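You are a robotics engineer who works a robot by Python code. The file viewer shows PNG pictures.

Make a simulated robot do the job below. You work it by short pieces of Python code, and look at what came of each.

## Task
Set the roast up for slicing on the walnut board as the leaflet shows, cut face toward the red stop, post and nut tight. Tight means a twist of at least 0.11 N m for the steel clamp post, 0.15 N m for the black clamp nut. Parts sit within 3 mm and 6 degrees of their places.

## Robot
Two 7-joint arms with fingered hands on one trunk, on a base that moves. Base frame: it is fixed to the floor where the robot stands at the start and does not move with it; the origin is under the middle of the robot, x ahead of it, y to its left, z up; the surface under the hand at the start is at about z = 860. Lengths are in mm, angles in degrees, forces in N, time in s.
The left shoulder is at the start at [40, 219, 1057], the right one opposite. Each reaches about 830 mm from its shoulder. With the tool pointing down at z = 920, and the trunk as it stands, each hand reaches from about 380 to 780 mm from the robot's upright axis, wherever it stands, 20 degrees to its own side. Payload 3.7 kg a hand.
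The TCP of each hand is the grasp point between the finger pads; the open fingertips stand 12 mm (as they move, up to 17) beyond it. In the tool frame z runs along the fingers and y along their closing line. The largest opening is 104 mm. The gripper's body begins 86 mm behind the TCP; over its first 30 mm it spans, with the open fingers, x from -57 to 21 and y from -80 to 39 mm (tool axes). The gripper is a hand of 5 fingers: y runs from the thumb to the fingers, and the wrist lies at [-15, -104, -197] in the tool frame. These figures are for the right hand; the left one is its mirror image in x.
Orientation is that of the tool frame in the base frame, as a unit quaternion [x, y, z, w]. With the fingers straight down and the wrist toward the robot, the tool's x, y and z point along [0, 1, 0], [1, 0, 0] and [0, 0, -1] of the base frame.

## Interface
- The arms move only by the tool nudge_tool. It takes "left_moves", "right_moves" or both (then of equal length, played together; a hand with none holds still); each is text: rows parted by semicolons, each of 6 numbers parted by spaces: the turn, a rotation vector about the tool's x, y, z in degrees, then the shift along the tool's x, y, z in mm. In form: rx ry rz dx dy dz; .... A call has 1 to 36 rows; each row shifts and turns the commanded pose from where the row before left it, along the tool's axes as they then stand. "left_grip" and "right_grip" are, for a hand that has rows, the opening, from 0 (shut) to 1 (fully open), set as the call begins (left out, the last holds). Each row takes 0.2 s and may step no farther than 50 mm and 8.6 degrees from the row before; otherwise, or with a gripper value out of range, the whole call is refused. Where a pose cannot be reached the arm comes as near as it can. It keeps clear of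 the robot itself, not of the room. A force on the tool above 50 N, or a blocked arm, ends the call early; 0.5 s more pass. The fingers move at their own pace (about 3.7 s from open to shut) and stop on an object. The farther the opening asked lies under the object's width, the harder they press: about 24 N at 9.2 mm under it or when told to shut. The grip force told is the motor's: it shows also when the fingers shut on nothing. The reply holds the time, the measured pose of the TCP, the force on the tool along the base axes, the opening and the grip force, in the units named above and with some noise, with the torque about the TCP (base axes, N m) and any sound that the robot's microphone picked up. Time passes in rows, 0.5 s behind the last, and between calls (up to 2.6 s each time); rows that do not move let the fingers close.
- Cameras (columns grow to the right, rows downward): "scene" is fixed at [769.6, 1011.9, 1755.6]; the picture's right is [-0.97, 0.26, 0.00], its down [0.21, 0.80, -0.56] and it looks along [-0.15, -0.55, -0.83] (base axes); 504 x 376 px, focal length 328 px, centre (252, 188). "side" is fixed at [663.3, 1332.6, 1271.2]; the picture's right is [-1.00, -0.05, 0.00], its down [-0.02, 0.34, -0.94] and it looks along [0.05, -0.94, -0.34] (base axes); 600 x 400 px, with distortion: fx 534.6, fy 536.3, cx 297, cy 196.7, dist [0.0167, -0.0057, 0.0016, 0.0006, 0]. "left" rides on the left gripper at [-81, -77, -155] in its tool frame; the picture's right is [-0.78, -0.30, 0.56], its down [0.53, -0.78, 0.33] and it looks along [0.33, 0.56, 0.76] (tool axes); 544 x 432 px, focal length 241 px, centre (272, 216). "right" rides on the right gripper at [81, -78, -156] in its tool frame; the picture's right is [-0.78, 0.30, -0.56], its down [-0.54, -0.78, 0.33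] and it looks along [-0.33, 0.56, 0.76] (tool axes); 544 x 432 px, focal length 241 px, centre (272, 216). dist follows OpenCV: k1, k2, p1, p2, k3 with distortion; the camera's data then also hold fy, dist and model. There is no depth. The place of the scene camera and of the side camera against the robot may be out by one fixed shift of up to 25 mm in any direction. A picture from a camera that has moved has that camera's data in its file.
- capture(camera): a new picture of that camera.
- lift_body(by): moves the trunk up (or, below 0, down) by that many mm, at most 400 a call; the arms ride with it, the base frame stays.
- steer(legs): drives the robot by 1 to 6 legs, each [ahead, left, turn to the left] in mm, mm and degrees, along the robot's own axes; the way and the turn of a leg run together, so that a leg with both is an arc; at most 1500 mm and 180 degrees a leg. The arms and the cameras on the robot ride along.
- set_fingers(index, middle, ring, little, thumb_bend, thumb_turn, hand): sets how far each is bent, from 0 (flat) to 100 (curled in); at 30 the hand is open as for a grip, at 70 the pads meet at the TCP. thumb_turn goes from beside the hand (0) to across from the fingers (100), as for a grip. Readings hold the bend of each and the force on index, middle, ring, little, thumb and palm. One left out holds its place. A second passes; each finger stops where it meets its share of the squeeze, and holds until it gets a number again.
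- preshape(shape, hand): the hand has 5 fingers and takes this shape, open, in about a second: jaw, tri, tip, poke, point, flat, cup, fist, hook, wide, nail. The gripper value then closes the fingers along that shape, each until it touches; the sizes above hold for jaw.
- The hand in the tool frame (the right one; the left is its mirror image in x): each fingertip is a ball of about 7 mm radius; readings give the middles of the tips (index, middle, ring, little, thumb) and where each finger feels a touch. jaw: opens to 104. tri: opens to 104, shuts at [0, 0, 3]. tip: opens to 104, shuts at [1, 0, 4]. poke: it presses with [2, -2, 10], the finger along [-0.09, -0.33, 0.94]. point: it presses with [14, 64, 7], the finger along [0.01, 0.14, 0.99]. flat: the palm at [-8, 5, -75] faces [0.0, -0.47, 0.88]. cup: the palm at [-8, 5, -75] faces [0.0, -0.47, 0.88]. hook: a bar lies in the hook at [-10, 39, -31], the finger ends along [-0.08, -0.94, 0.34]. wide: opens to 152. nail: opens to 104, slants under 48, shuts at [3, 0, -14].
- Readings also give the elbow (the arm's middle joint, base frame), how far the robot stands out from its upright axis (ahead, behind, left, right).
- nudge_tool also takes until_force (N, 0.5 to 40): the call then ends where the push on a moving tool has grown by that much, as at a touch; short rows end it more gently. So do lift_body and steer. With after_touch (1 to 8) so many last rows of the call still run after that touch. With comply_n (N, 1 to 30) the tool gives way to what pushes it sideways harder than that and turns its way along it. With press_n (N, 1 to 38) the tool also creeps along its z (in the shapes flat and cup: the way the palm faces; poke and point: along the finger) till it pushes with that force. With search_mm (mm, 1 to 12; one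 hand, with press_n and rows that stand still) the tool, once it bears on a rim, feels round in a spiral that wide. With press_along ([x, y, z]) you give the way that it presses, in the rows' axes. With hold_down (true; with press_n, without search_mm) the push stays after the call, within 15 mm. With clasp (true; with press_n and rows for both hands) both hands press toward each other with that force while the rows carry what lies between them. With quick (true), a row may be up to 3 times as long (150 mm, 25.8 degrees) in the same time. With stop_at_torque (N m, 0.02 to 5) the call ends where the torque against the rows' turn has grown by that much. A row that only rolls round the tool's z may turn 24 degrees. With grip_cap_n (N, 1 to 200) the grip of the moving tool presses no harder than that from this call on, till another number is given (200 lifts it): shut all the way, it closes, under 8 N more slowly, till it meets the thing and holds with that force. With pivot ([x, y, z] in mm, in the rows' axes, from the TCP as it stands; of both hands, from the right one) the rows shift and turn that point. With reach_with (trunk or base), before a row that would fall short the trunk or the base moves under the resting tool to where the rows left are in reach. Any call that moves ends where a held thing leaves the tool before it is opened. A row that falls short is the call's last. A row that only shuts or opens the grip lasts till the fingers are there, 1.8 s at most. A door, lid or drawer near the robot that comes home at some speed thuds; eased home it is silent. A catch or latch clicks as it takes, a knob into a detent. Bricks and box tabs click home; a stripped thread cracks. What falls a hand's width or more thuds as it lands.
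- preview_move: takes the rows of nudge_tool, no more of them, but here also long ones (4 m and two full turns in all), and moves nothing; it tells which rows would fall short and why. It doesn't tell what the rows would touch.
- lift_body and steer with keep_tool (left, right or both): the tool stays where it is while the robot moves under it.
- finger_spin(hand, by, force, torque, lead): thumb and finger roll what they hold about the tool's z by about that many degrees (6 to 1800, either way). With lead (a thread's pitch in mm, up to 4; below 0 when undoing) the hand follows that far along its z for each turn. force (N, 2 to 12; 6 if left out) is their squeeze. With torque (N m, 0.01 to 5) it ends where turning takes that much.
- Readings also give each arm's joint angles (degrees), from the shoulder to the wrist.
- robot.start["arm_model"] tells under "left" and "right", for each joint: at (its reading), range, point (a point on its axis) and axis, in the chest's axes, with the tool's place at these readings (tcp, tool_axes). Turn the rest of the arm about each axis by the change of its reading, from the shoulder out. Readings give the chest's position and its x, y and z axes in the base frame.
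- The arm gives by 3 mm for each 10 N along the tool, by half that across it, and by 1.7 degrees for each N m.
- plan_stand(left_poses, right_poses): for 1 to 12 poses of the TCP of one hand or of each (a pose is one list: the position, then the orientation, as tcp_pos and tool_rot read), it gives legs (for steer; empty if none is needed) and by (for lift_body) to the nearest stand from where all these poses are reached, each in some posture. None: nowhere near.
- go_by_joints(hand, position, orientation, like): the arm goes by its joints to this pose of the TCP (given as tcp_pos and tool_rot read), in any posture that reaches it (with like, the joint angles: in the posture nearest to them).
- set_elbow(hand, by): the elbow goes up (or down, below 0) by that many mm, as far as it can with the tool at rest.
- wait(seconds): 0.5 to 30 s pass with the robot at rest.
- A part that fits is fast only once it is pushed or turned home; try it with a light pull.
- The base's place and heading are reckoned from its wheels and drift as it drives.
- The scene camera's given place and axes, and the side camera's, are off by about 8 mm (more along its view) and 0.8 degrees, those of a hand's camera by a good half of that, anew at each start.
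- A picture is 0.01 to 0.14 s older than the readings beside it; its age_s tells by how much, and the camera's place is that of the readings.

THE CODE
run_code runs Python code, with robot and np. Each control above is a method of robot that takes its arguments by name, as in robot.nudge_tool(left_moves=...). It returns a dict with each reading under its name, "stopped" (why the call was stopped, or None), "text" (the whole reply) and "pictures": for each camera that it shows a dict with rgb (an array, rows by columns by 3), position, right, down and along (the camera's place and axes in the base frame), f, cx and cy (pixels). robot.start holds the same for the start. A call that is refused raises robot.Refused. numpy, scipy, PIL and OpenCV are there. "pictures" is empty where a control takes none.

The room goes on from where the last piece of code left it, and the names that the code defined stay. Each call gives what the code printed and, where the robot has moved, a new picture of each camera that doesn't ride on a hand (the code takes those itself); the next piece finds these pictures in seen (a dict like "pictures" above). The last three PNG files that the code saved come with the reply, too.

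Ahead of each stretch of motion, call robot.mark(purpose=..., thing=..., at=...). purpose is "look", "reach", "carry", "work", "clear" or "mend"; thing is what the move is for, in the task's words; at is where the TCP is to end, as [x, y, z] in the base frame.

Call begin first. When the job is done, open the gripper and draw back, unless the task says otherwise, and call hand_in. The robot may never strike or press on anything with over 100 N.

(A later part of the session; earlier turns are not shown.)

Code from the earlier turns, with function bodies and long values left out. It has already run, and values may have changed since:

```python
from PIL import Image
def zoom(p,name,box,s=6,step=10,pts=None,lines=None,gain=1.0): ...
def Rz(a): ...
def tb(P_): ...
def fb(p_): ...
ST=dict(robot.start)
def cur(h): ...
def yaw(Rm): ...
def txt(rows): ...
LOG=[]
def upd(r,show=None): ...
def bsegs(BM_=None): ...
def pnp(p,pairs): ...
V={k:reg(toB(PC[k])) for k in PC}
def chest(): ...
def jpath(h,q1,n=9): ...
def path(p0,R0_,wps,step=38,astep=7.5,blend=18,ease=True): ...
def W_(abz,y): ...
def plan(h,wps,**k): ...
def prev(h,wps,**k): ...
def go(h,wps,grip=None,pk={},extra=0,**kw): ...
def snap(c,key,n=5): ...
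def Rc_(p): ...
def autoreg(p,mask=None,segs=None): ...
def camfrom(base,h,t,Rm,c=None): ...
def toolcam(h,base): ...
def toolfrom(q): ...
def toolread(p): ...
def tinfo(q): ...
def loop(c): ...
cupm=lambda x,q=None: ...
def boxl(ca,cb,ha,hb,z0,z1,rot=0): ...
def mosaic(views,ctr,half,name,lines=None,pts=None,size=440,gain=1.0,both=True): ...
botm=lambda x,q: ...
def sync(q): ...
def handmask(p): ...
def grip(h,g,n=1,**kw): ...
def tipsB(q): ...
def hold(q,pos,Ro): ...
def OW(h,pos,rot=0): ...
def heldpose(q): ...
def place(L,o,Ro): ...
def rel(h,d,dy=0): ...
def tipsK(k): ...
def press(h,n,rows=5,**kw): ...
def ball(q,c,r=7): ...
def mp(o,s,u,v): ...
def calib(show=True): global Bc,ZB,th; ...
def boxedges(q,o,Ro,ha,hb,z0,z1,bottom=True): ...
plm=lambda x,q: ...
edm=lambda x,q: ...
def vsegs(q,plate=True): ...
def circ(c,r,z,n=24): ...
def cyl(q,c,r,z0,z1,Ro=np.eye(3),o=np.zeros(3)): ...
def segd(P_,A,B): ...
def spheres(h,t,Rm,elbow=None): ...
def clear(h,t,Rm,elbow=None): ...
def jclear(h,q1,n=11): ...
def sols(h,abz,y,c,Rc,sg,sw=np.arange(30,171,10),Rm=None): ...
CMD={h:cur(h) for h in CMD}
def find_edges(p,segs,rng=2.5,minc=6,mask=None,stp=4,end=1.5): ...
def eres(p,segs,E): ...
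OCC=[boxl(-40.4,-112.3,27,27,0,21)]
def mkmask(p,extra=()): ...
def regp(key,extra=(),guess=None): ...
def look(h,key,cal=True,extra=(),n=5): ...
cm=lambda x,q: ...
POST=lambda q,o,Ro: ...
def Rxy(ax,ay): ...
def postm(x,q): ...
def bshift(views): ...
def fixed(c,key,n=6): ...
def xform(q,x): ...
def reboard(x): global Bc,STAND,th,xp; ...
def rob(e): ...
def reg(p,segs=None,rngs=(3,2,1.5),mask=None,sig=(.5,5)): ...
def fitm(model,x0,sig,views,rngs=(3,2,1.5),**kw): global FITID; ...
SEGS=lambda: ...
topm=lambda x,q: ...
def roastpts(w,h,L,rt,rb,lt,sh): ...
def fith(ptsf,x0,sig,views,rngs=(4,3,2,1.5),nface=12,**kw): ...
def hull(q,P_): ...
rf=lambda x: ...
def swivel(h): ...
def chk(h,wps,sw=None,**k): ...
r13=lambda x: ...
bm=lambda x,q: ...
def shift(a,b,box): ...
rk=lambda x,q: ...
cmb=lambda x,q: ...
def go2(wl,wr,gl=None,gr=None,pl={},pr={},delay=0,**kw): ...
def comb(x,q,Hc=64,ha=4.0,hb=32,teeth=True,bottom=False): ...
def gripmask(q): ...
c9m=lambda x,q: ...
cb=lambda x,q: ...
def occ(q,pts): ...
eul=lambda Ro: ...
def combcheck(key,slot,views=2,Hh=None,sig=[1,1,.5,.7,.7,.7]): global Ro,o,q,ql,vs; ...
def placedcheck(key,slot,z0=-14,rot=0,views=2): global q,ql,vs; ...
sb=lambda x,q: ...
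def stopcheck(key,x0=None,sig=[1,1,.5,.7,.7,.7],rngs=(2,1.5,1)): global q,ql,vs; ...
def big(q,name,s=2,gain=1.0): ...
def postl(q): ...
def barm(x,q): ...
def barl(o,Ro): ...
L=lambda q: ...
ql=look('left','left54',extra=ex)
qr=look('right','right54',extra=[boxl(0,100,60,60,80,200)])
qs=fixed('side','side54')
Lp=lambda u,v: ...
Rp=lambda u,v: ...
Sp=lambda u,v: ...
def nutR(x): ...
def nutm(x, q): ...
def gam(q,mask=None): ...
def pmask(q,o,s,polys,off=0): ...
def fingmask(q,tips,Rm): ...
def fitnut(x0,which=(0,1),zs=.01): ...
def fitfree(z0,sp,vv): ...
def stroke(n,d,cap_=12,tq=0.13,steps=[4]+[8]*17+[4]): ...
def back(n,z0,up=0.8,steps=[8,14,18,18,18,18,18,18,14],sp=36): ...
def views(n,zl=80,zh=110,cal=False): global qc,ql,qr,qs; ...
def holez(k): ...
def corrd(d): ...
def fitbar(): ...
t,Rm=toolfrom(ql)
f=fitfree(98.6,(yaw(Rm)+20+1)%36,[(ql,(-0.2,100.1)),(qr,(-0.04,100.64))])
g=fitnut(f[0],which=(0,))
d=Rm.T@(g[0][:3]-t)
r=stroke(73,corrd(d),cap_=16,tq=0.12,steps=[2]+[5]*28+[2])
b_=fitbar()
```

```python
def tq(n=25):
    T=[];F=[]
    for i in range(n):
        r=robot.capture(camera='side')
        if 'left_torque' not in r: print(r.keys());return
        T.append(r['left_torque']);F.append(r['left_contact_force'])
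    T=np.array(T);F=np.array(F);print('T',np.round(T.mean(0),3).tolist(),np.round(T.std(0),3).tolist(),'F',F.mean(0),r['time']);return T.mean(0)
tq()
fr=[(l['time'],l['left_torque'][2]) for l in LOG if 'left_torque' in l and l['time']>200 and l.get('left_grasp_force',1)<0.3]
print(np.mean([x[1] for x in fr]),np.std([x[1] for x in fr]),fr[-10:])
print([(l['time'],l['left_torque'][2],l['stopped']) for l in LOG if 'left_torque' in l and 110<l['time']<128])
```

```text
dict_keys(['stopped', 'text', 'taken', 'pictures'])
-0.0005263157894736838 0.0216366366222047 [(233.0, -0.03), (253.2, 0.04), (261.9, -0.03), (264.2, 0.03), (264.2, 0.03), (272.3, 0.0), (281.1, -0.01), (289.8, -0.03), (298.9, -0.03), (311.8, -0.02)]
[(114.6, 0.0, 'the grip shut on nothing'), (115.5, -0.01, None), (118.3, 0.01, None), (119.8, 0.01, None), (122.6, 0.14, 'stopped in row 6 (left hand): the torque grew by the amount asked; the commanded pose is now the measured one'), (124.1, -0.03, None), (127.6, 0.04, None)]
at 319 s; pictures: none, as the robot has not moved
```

```python
r=upd(robot.nudge_tool(left_moves=txt([np.r_[0,0,1.0,0,0,0]]*9),pivot=[0,0.5,0],stop_at_torque=0.11),'left')
print([l for l in r['text'].split('\n') if 'sound' in l.lower() or 'heard' in l.lower()]);print(ST['left_touch'])
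views(74);t,Rm=toolfrom(ql)
g=fitnut(np.r_[0,99.7,97.6,0,0,8,17.45,12.85,4.25],which=(0,))
import warnings;warnings.filterwarnings('ignore')
b_=fitbar()
mosaic([V['left73'],ql,qr],[0,70,85],70,'a.png',lines=lambda q:list(nutm(g[0],q))+barl(b_[1][:3],Rz(180+b_[1][5])),size=520,gain=1.4)
```

```text
t 321.7 stop None {'left_touch': [[-8.2, 14.1, 4.3], [7.1, 15.4, 4.2], None, None, [1.0, -16.4, 2.6]], "left joints allow a turn about the tool's z of": [110.0, -250.0]}
 tcp [ 0.37 99.65 95.36] yaw -128.15 tilt [-0.44  0.47] F [-0.46  1.38  2.  ] T [-0.04  0.02  0.19]
 w 24.5 gf 15.9 ff [6.9, 7.9, 0.1, 0.0, 16.6, 0.1] q [81.9, 19.3, -75.2, 79.1, 114.1, -86.1, -66.2]
[]
[[-8.2, 14.1, 4.3], [7.1, 15.4, 4.2], None, None, [1.0, -16.4, 2.6]]
left74 n 72 med 0.10 c [-0.24 -0.07 -0.07 -0.83  3.31  0.36]
vis tool [ 4.51 99.66 94.61] yaw -127.97 tilt [-0.21  0.53]
   read [ 0.36 99.4  95.59] -128.18 [-0.36  0.49]
right74 n 103 med 0.05 c [-0.04 -0.01  0.05 -0.25  0.81 -0.88]
vis tool [ -72.65 -134.    172.83] yaw -0.46 tilt [ 0.31 -0.13]
   read [ -71.3  -134.05  172.64] -0.41 [ 0.33 -0.15]
fit [-0.44 99.51 97.6  -0.98  0.67  4.72 17.46 12.85  4.26] n [29] med 0.20
in tool [-3.83  3.15 -2.97]
fit [  0.5 100.6  80.    0.    0.    0. ] n [0] med nan
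fit [ 1.36 99.78 80.   -0.36 -0.   -3.33] n [91] med 0.16
at 322 s; pictures: scene, side, a.png
```

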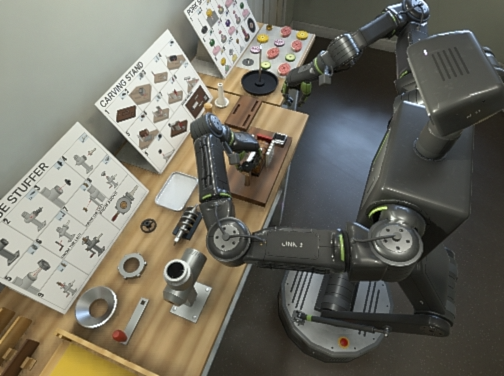

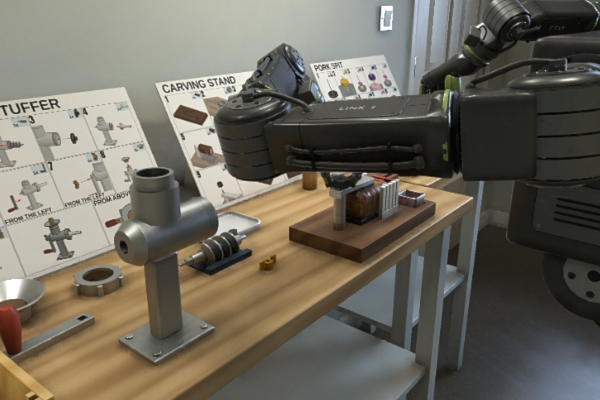

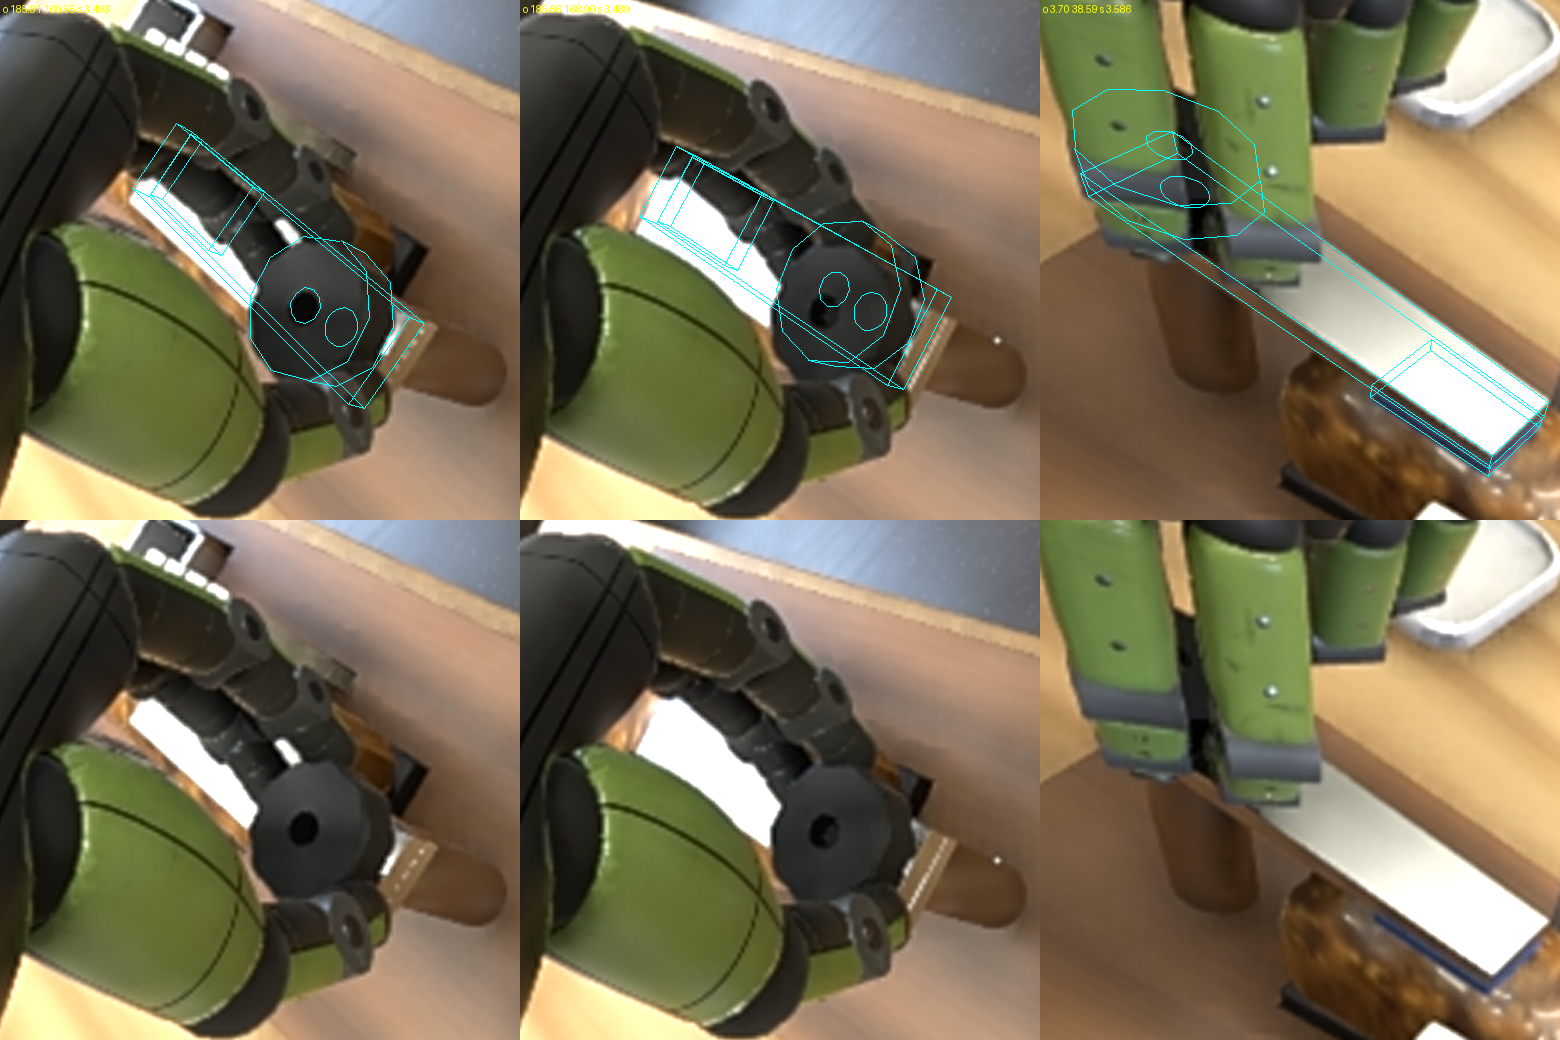

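```python
T=[]
for i in range(3):
    r=upd(robot.wait(seconds=0.5));T.append(r['left_torque']);print(r['time'],r['left_torque'],r.get('left_mean force'),[k for k in r if 'mean' in k])
print(np.mean(T,0))
qr=look('right','right75',cal=False,extra=[boxl(0,100,60,60,80,200)])
mm=occ(qr,[np.concatenate(boxl(0,100,30,40,84,130))])|handmask(qr)
for k in['right50','right72','right73','right74','right75']:
    q=V[k];x0={'right50':0,'right72':0,'right73':-1.3}.get(k,-3.2)
    fitm(barm,[1.3,99.9,80,-.4,0,x0],[2,2,.01,.01,.01,4],[dict(q,mask=mm)],rngs=(2.5,1.5),end=0.5,stp=2)
```

```text
322.2 [-0.02, 0.02, 0.18] [0.75, 1.56, 2.99] ['left_mean force', 'right_mean force']
322.7 [-0.01, 0.04, 0.17] [0.54, 2.01, 2.49] ['left_mean force', 'right_mean force']
323.2 [-0.04, 0.0, 0.22] [0.84, 2.47, 2.73] ['left_mean force', 'right_mean force']
[-0.02  0.02  0.19]
right75 n 103 med 0.05 c [-0.04 -0.01  0.05 -0.26  0.77 -0.83]
vis tool [ -72.76 -133.99  172.9 ] yaw -0.47 tilt [ 0.31 -0.12]
   read [ -71.47 -134.05  172.74] -0.41 [ 0.34 -0.15]
fit [ 1.06 99.83 80.   -0.4  -0.   -0.3 ] n [75] med 0.18
fit [ 1.21 99.99 80.   -0.4  -0.   -0.28] n [70] med 0.18
fit [ 1.34 99.83 80.   -0.4  -0.   -1.4 ] n [72] med 0.17
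fit [ 1.28 99.76 80.   -0.4  -0.   -3.29] n [72] med 0.17
fit [ 1.28 99.73 80.   -0.4  -0.   -3.48] n [72] med 0.16
at 323 s; pictures: scene, side
```

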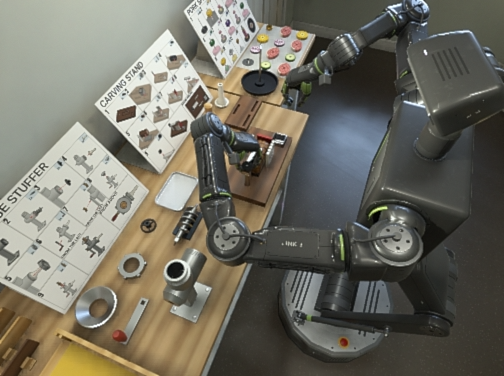

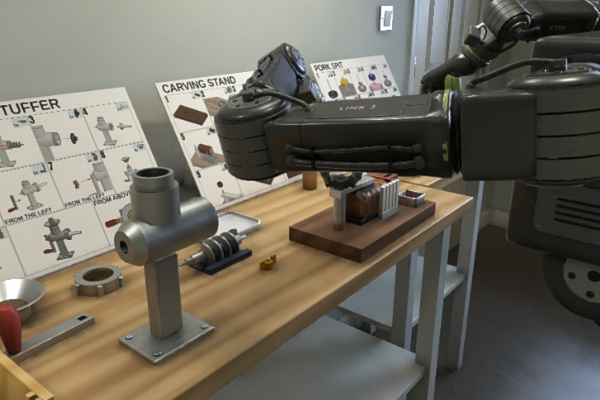

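```python
robot.mark(purpose='clear',thing='black clamp nut',at=list(fb((0,100,150))))
r=grip('left',50/104,1)
views(76)
for k in['right76']:
    q=V[k];fitm(barm,[1.3,99.9,80,-.4,0,-2.5],[2,2,.01,.01,.01,4],[dict(q,mask=mm)],rngs=(4,2.5,1.5),end=0.5,stp=2)
mosaic([V['right72'],V['right75'],qr],[0,50,80],70,'a.png',lines=lambda q:barl(np.array([1.1,99.9,80]),Rz(179.7)),size=520,gain=1.2,both=False)
```

```text
t 324.7 stop None {'left_mean force': [0.1, 0.7, 0.77], 'right_mean force': [-0.24, -0.05, 0.02], "left joints allow a turn about the tool's z of": [110.0, -250.0]}
 tcp [  0.95 100.41  95.76] yaw -128.73 tilt [-0.09  0.58] F [-0.73  0.35  0.5 ] T [-0.03  0.03  0.  ]
 w 49.5 gf 0.0 ff [0.0, 0.0, 0.0, 0.1, 0.0, 0.1] q [82.0, 19.1, -75.3, 78.9, 114.1, -86.4, -66.7]
 tips [[-8.7, 31.7, 4.0], [9.3, 32.0, 4.3], [24.8, -6.0, -56.2], [37.1, -7.7, -63.4], [0.0, -32.9, 3.3]]
left76 n 77 med 0.05 c [-0.    0.   -0.08  0.86 -0.04  1.2 ]
vis tool [-0.19 99.37 94.79] yaw -128.63 tilt [-0.2   0.62]
   read [ 0.32 99.49 96.21] -128.69 [-0.15  0.6 ]
right76 n 102 med 0.04 c [-0.05 -0.02  0.05 -0.26  0.73 -0.89]
vis tool [ -72.57 -134.22  172.9 ] yaw -0.47 tilt [ 0.31 -0.12]
   read [ -71.28 -134.33  172.69] -0.41 [ 0.34 -0.14]
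fit [ 1.39 99.91 80.   -0.4  -0.   -3.14] n [72] med 0.14
at 325 s; pictures: scene, side, a.png
```

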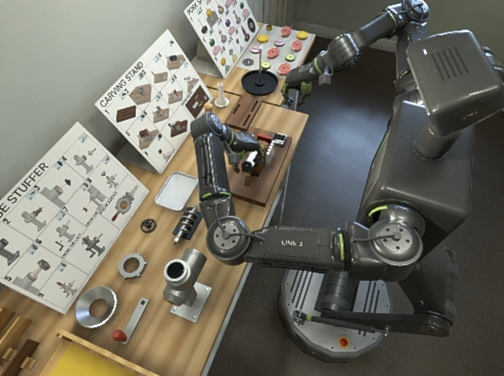

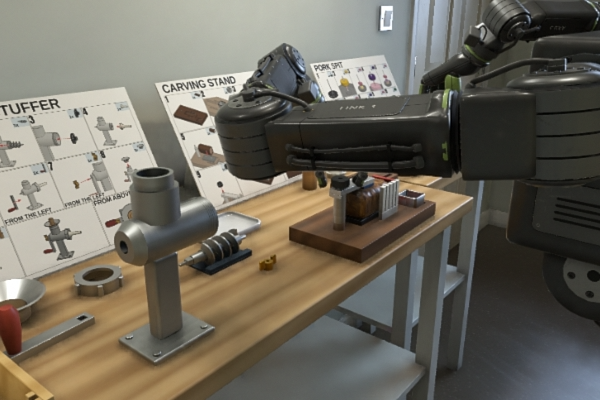

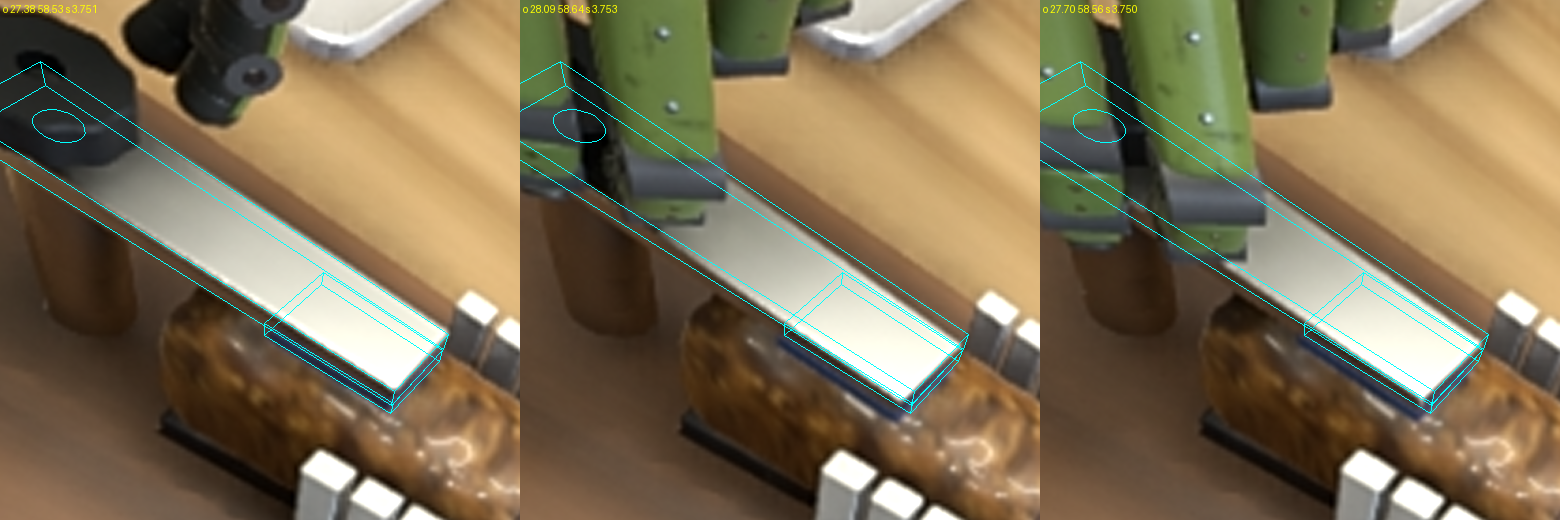

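```python
res={}
for k,sp in[('left73',10),('left74',4),('left76',4)]:
    q=V[k];t,Rm=toolfrom(q);o=t+Rm@[0.4,0.2,-2.8]
    tp=[t+Rm@np.array(t_) for t_ in q['st']['left_fingertips']]
    q2=dict(q,rgb=np.clip(q['rgb'],0,90)*2.8,mask=fingmask(q,tp,Rm))
    x=fitm(nutm,np.r_[o,0,0,sp,17.47,12.86,4.25],[3,3,.01,.01,.01,10,.05,.05,.05],[q2],rngs=(2.5,1.5,1.2,1.0),end=0.4,stp=1.5,minc=4);res[k]=x
    print(k,'tool yaw %.2f'%yaw(Rm),'spin %.2f'%x[5])
mosaic([V[k] for k in res],[1,100,95],30,'a.png',lines=lambda q:nutm(res[q['key']],q),size=520,gain=2.6)
```

```text
fit [-0.09 99.85 97.7  -0.    0.   10.77 17.47 12.86  4.25] n [65] med 0.23
left73 tool yaw -119.52 spin 10.77
fit [ 4.77 99.77 97.41  0.    0.    0.78 17.46 12.86  4.26] n [70] med 0.25
left74 tool yaw -127.97 spin 0.78
fit [-0.07 99.84 97.59  0.   -0.    1.76 17.46 12.86  4.25] n [104] med 0.31
left76 tool yaw -128.63 spin 1.76
at 325 s; pictures: a.png
```

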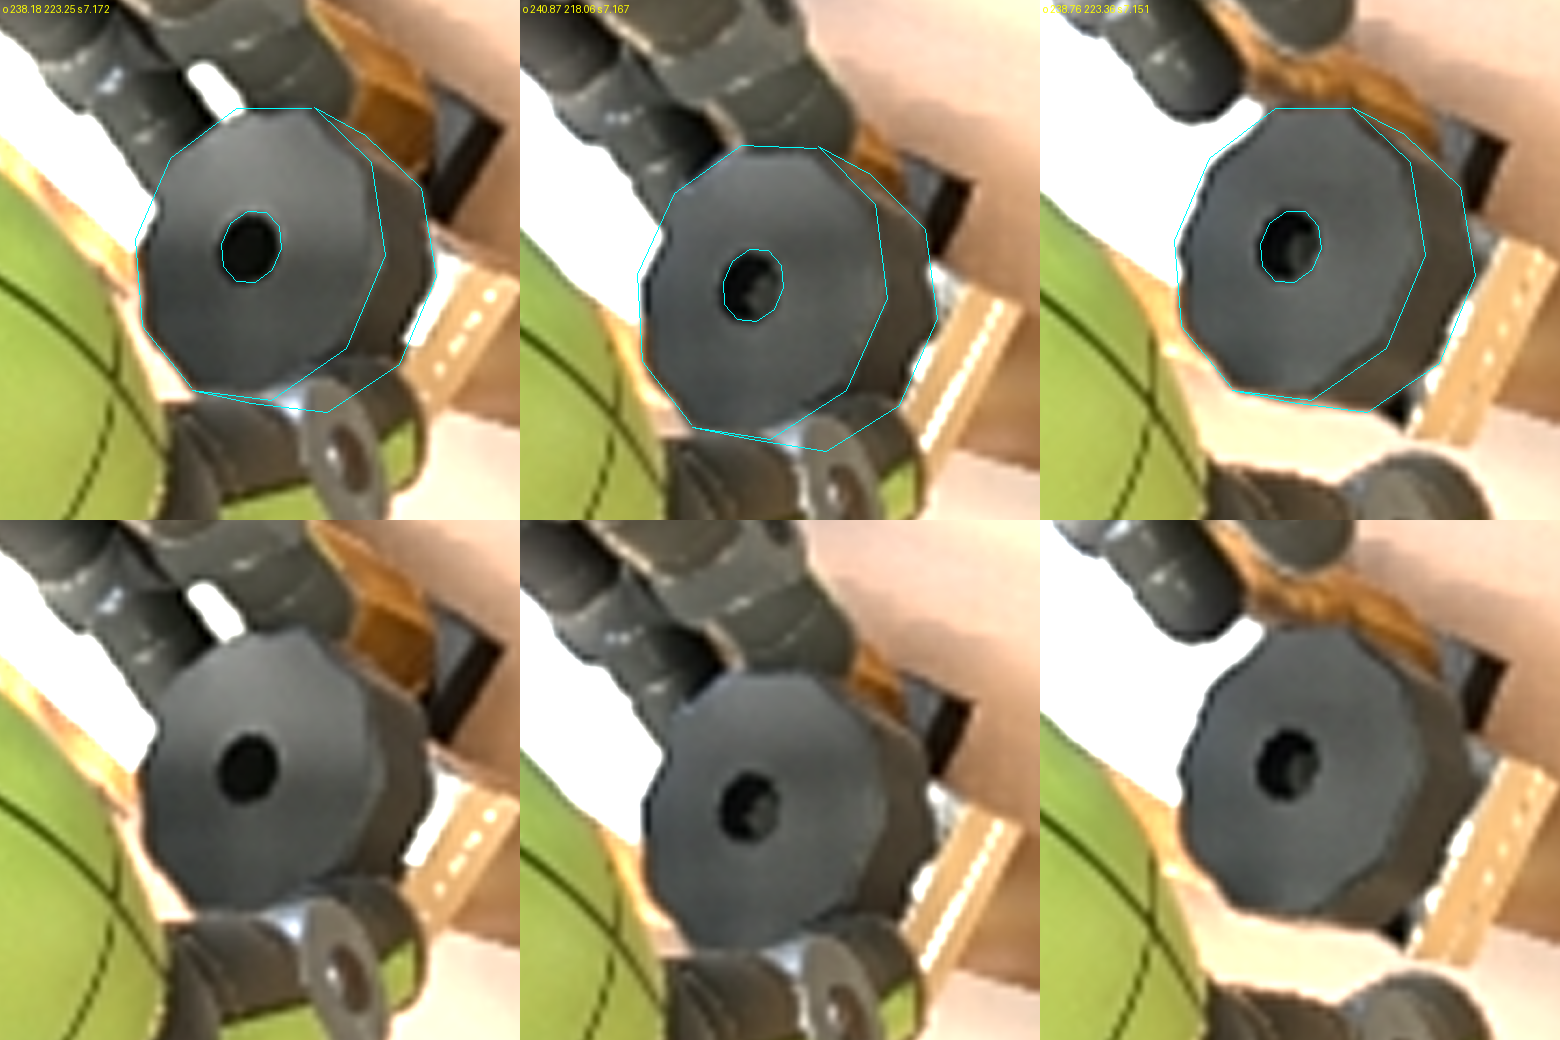

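```python
sync(ql)
OCC.append(boxl(0,100,19,19,80,100));OCC.append(boxl(-3,60,15,57,64,82))
wps=[rel('left',(0,0,50)),W_((-70,210,190),-75)]
chk('left',wps);chk('left',wps,sw=80);r=prev('left',wps)
assert 'every row' in r['text']
robot.mark(purpose='clear',thing='black clamp nut',at=list(wps[-1][0]))
r=go('left',wps,pk=dict(step=30,blend=12))
ql=look('left','left77',cal=False);qr=look('right','right77',cal=False);qs=fixed('side','side77',n=10);qc=fixed('scene','scene77',n=10)
big(ql,'a.png');big(qr,'b.png')
for q in(ql,qr,qs,qc):
    mm=occ(q,[np.concatenate(boxl(0,100,18,18,84,99))])
    if q is ql or q is qr: mm|=handmask(q)
    fitm(barm,[0.8,100.2,80,-.4,0,-3],[2,2,.01,.01,.01,4],[dict(q,mask=mm)],rngs=(2.5,1.5),end=0.5,stp=2)
```

```text
sw 77 [('bar', 2, 16), ('bar', 2, 41), ('bar', 2, 54), ('post', 0, 58), ('post', 2, 59), ('post', 2, 63), ('post', 2, 69), ('post', 2, 78), ('post', 2, 90), ('post', 2, 99), ('post', 2, 103)] elbow end [-185.04  575.82  300.8 ]
sw 80 [('bar', 2, 16), ('bar', 2, 41), ('bar', 2, 54), ('post', 0, 58), ('post', 2, 59), ('post', 2, 63), ('post', 2, 69), ('post', 2, 78), ('post', 2, 90), ('post', 2, 99), ('post', 2, 103)] elbow end [-185.04  575.82  300.8 ]
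every row is in reach
t 327.3 stop None {"left joints allow a turn about the tool's z of": [180.0, -200.0]}
 tcp [-68.96 211.19 191.26] yaw -75.14 tilt [-0.12 -0.56] F [0.8  0.07 0.6 ] T [-0.01  0.01  0.01]
 w 49.5 gf 0.0 ff [0.0, 0.0, 0.1, 0.0, 0.1, 0.0] q [92.3, 55.1, -70.7, 122.9, 105.2, -69.4, -3.0]
 rows 11 meas-cmd [1.04 1.19 1.26] [-0.56  0.12 -0.14]
left77 n 64 med 0.07 c [ 0.05 -0.05 -0.11 -0.02 -0.55 -0.46]
vis tool [-69.57 211.58 191.88] yaw -75.02 tilt [-0.14 -0.72]
   read [-69.25 212.03 191.23] -75.09 [-0.14 -0.61]
right77 n 120 med 0.05 c [-0.03  0.02  0.06 -0.35  0.81 -0.56]
vis tool [ -72.47 -133.53  172.7 ] yaw -0.48 tilt [ 0.33 -0.15]
   read [ -71.35 -133.48  172.74] -0.41 [ 0.33 -0.16]
fit [  0.83 100.6   80.    -0.4   -0.    -2.73] n [28] med 0.17
fit [ 1.18 99.78 80.   -0.4  -0.   -3.1 ] n [100] med 0.15
fit [  0.18 101.51  80.    -0.4    0.    -4.24] n [15] med 0.18
fit [ 0.72 99.8  80.   -0.4  -0.   -2.12] n [9] med 0.44
at 327 s; pictures: scene, side, a.png, b.png
```

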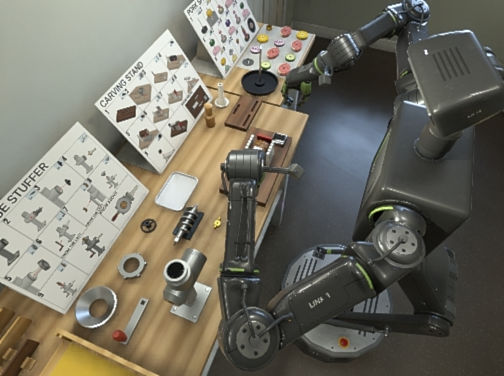

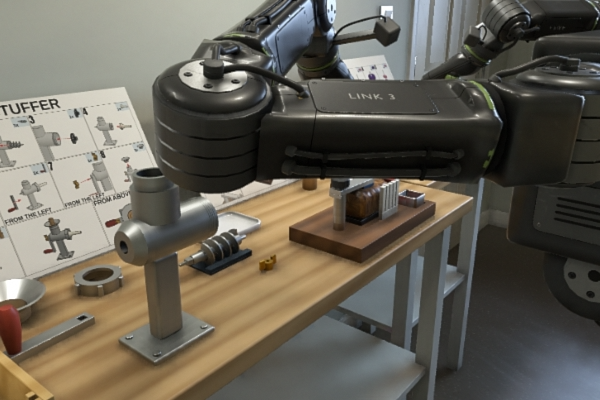

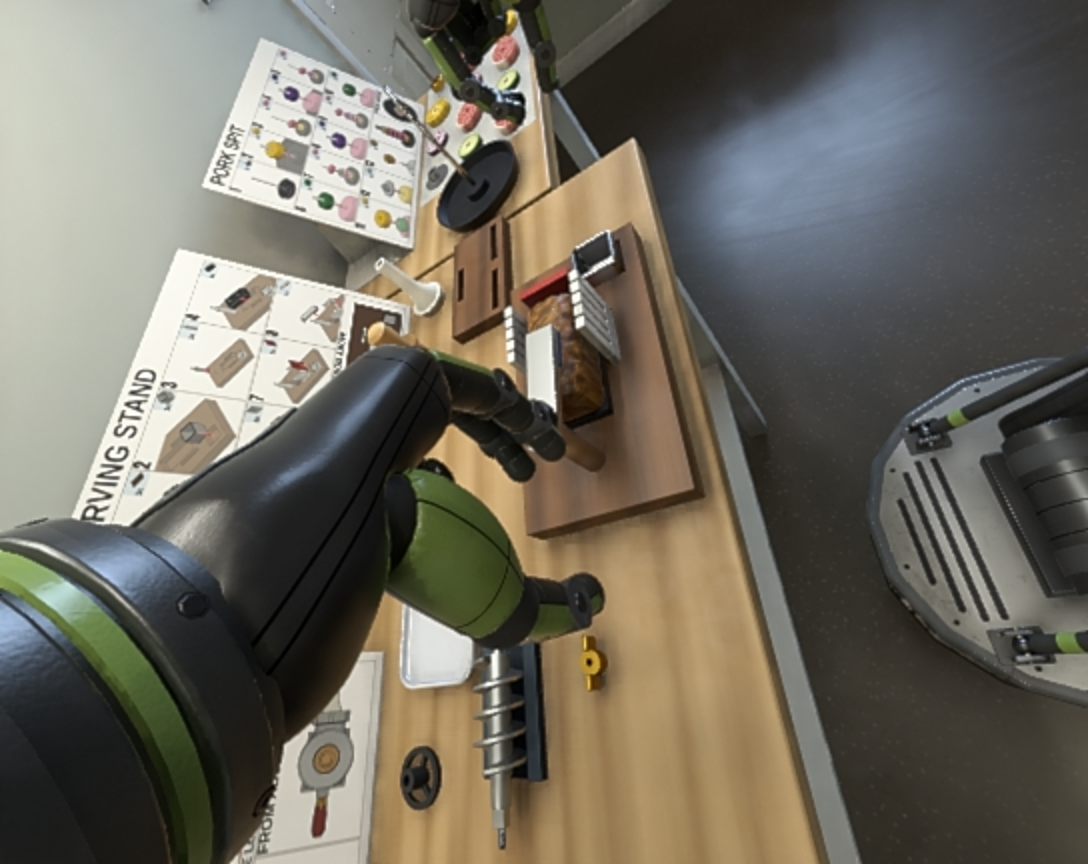

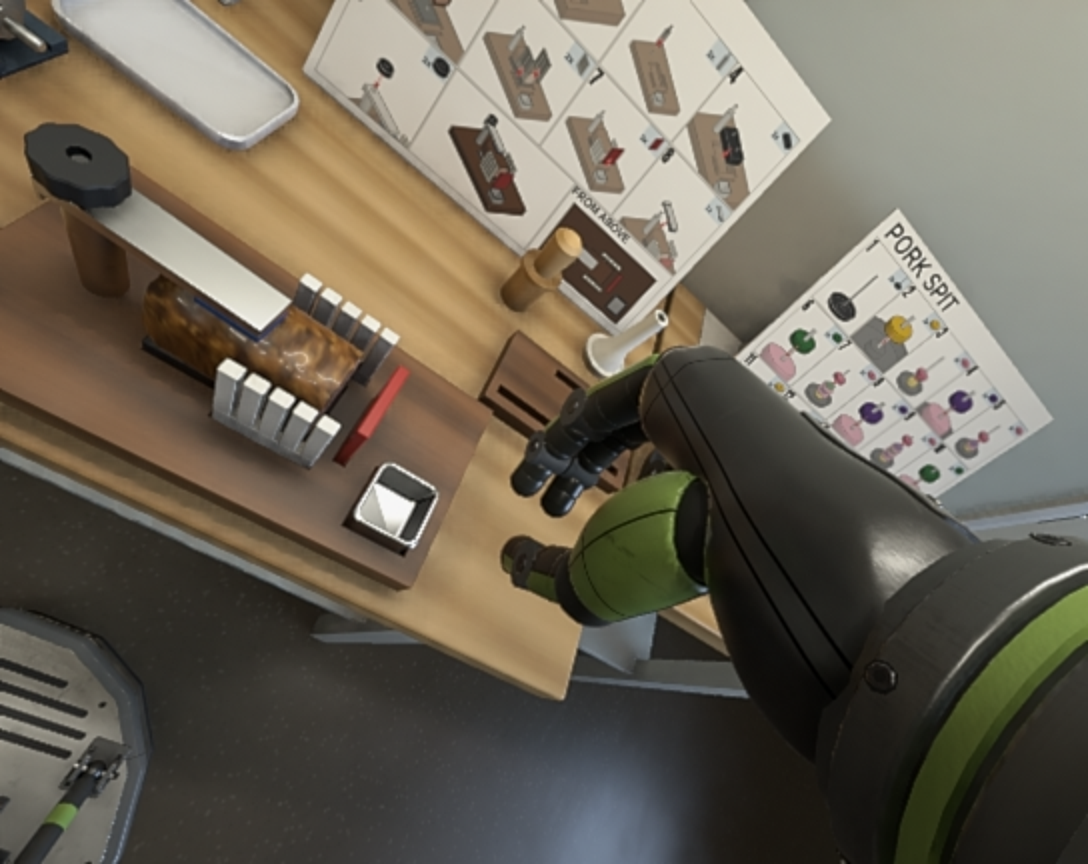

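```python
LN=lambda q:boxl(37,-20,5,33,0,65)+boxl(-37,-20,5,33,0,65)+boxl(0,-67,30,3,0,58)+list(bsegs())+barl(np.array([0,100.2,80]),Rz(180))
mosaic([qr,ql],[0,-5,30],165,'a.png',lines=LN,size=760,gain=1.25,both=False)
P_=robot.start['pictures']
im=np.vstack([np.hstack([P_['side']['rgb'],np.clip(qs['rgb'],0,255)]),np.pad(np.hstack([P_['scene']['rgb'],np.clip(qc['rgb'],0,255)]),((0,0),(0,192),(0,0)))]).astype(np.uint8)
Image.fromarray(im).resize((1620,1048),Image.BICUBIC).save('b.png')
zoom(V['side44'],'c.png',(150,60,330,210),s=7,step=50)
```

```text
at 327 s; pictures: a.png, b.png, c.png
```

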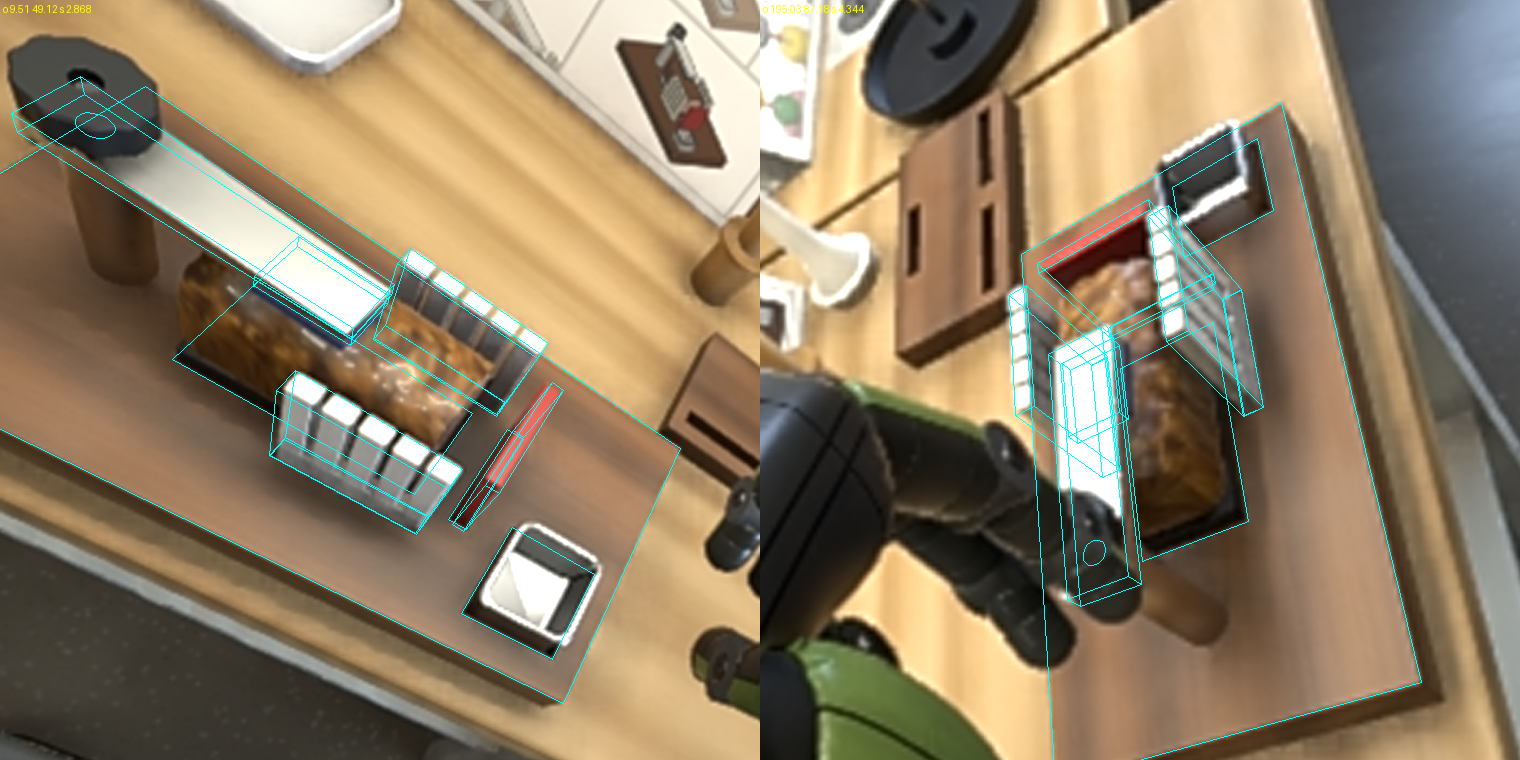

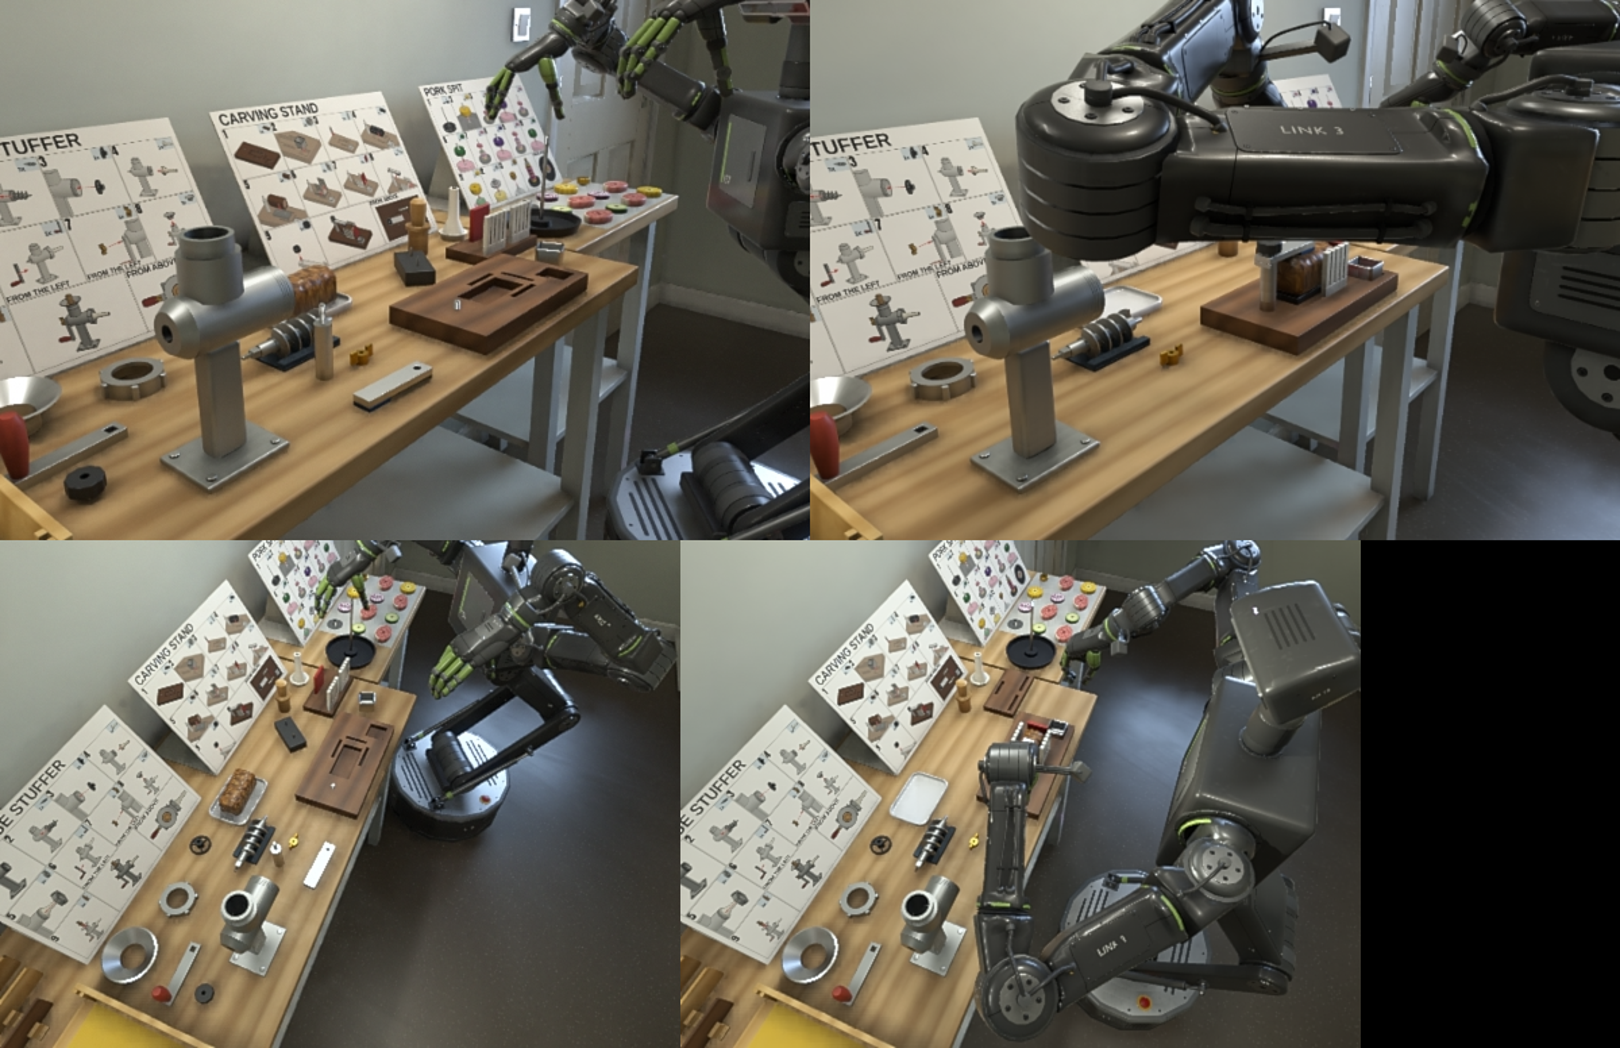

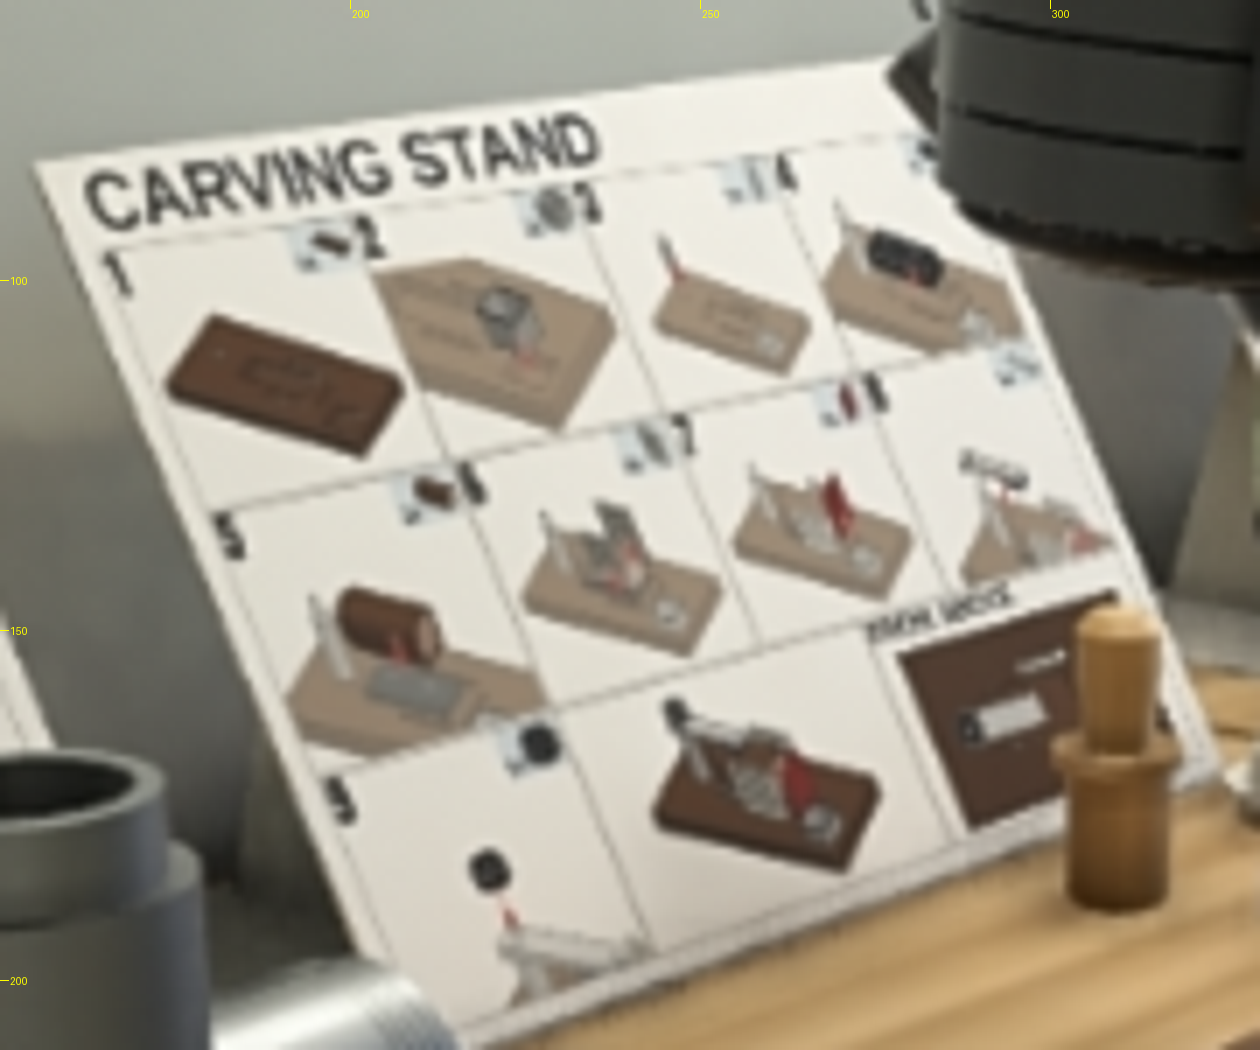

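```python
CMD['right']=cur('right');wps=[rel('right',(-10,-110,10))]
r=prev('right',wps);assert 'every row' in r['text']
robot.mark(purpose='clear',thing='walnut board',at=list(wps[-1][0]))
r=go('right',wps,grip=0.5,pk=dict(step=24))
qr=look('right','right78',cal=False)
mosaic([qr],[0,-10,35],130,'a.png',size=900,gain=1.5,both=False)
```

```text
every row is in reach
t 329.2 stop None {"right joints allow a turn about the tool's z of": [320.0, -20.0]}
 tcp [ -84.25 -244.79  181.76] yaw -0.38 tilt [ 0.3  -0.16] F [-0.42  0.08 -0.1 ] T [ 0.   -0.02 -0.01]
 w 50.3 gf 0.0 ff [0.1, 0.0, 0.0, 0.0, 0.0, 0.0] q [135.2, 93.2, -111.3, 132.3, -98.8, 79.8, -141.5]
 rows 7 meas-cmd [-2.63 -1.36 -1.8 ] [0. 0. 0.]
right78 n 93 med 0.04 c [-0.    0.04  0.02  0.7   0.17 -0.38]
vis tool [ -83.56 -245.27  182.12] yaw -0.46 tilt [ 0.34 -0.09]
   read [ -83.46 -244.67  181.42] -0.43 [ 0.31 -0.07]
at 329 s; pictures: scene, side, a.png
```

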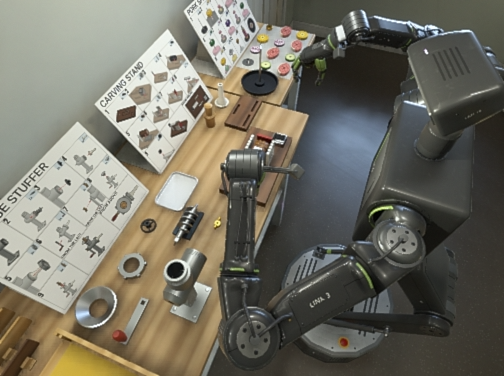

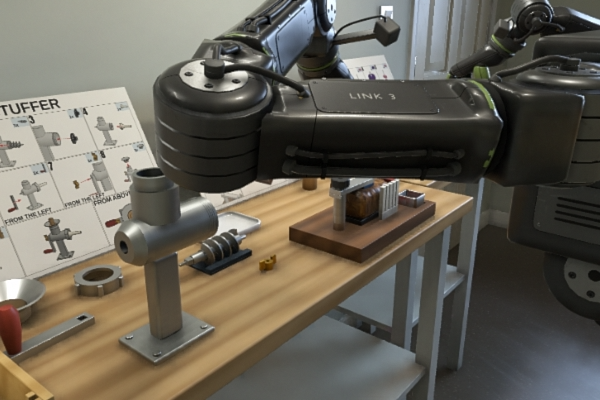

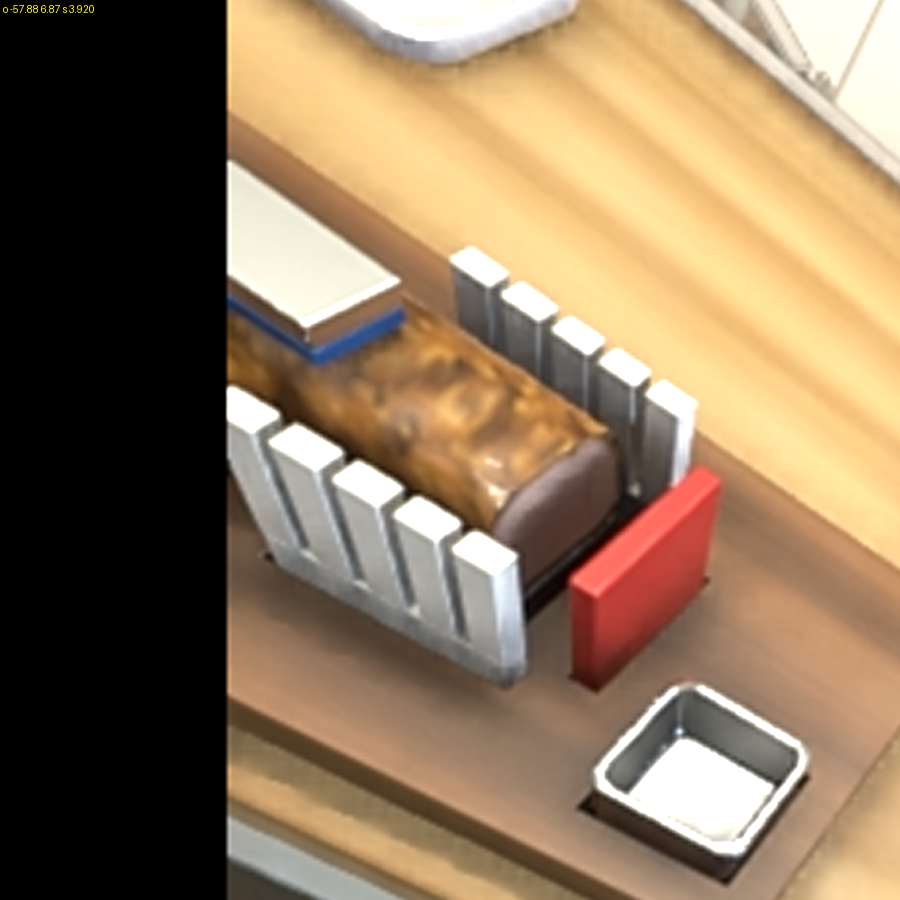

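Request:
hand_in()

```text
Handed in.
```

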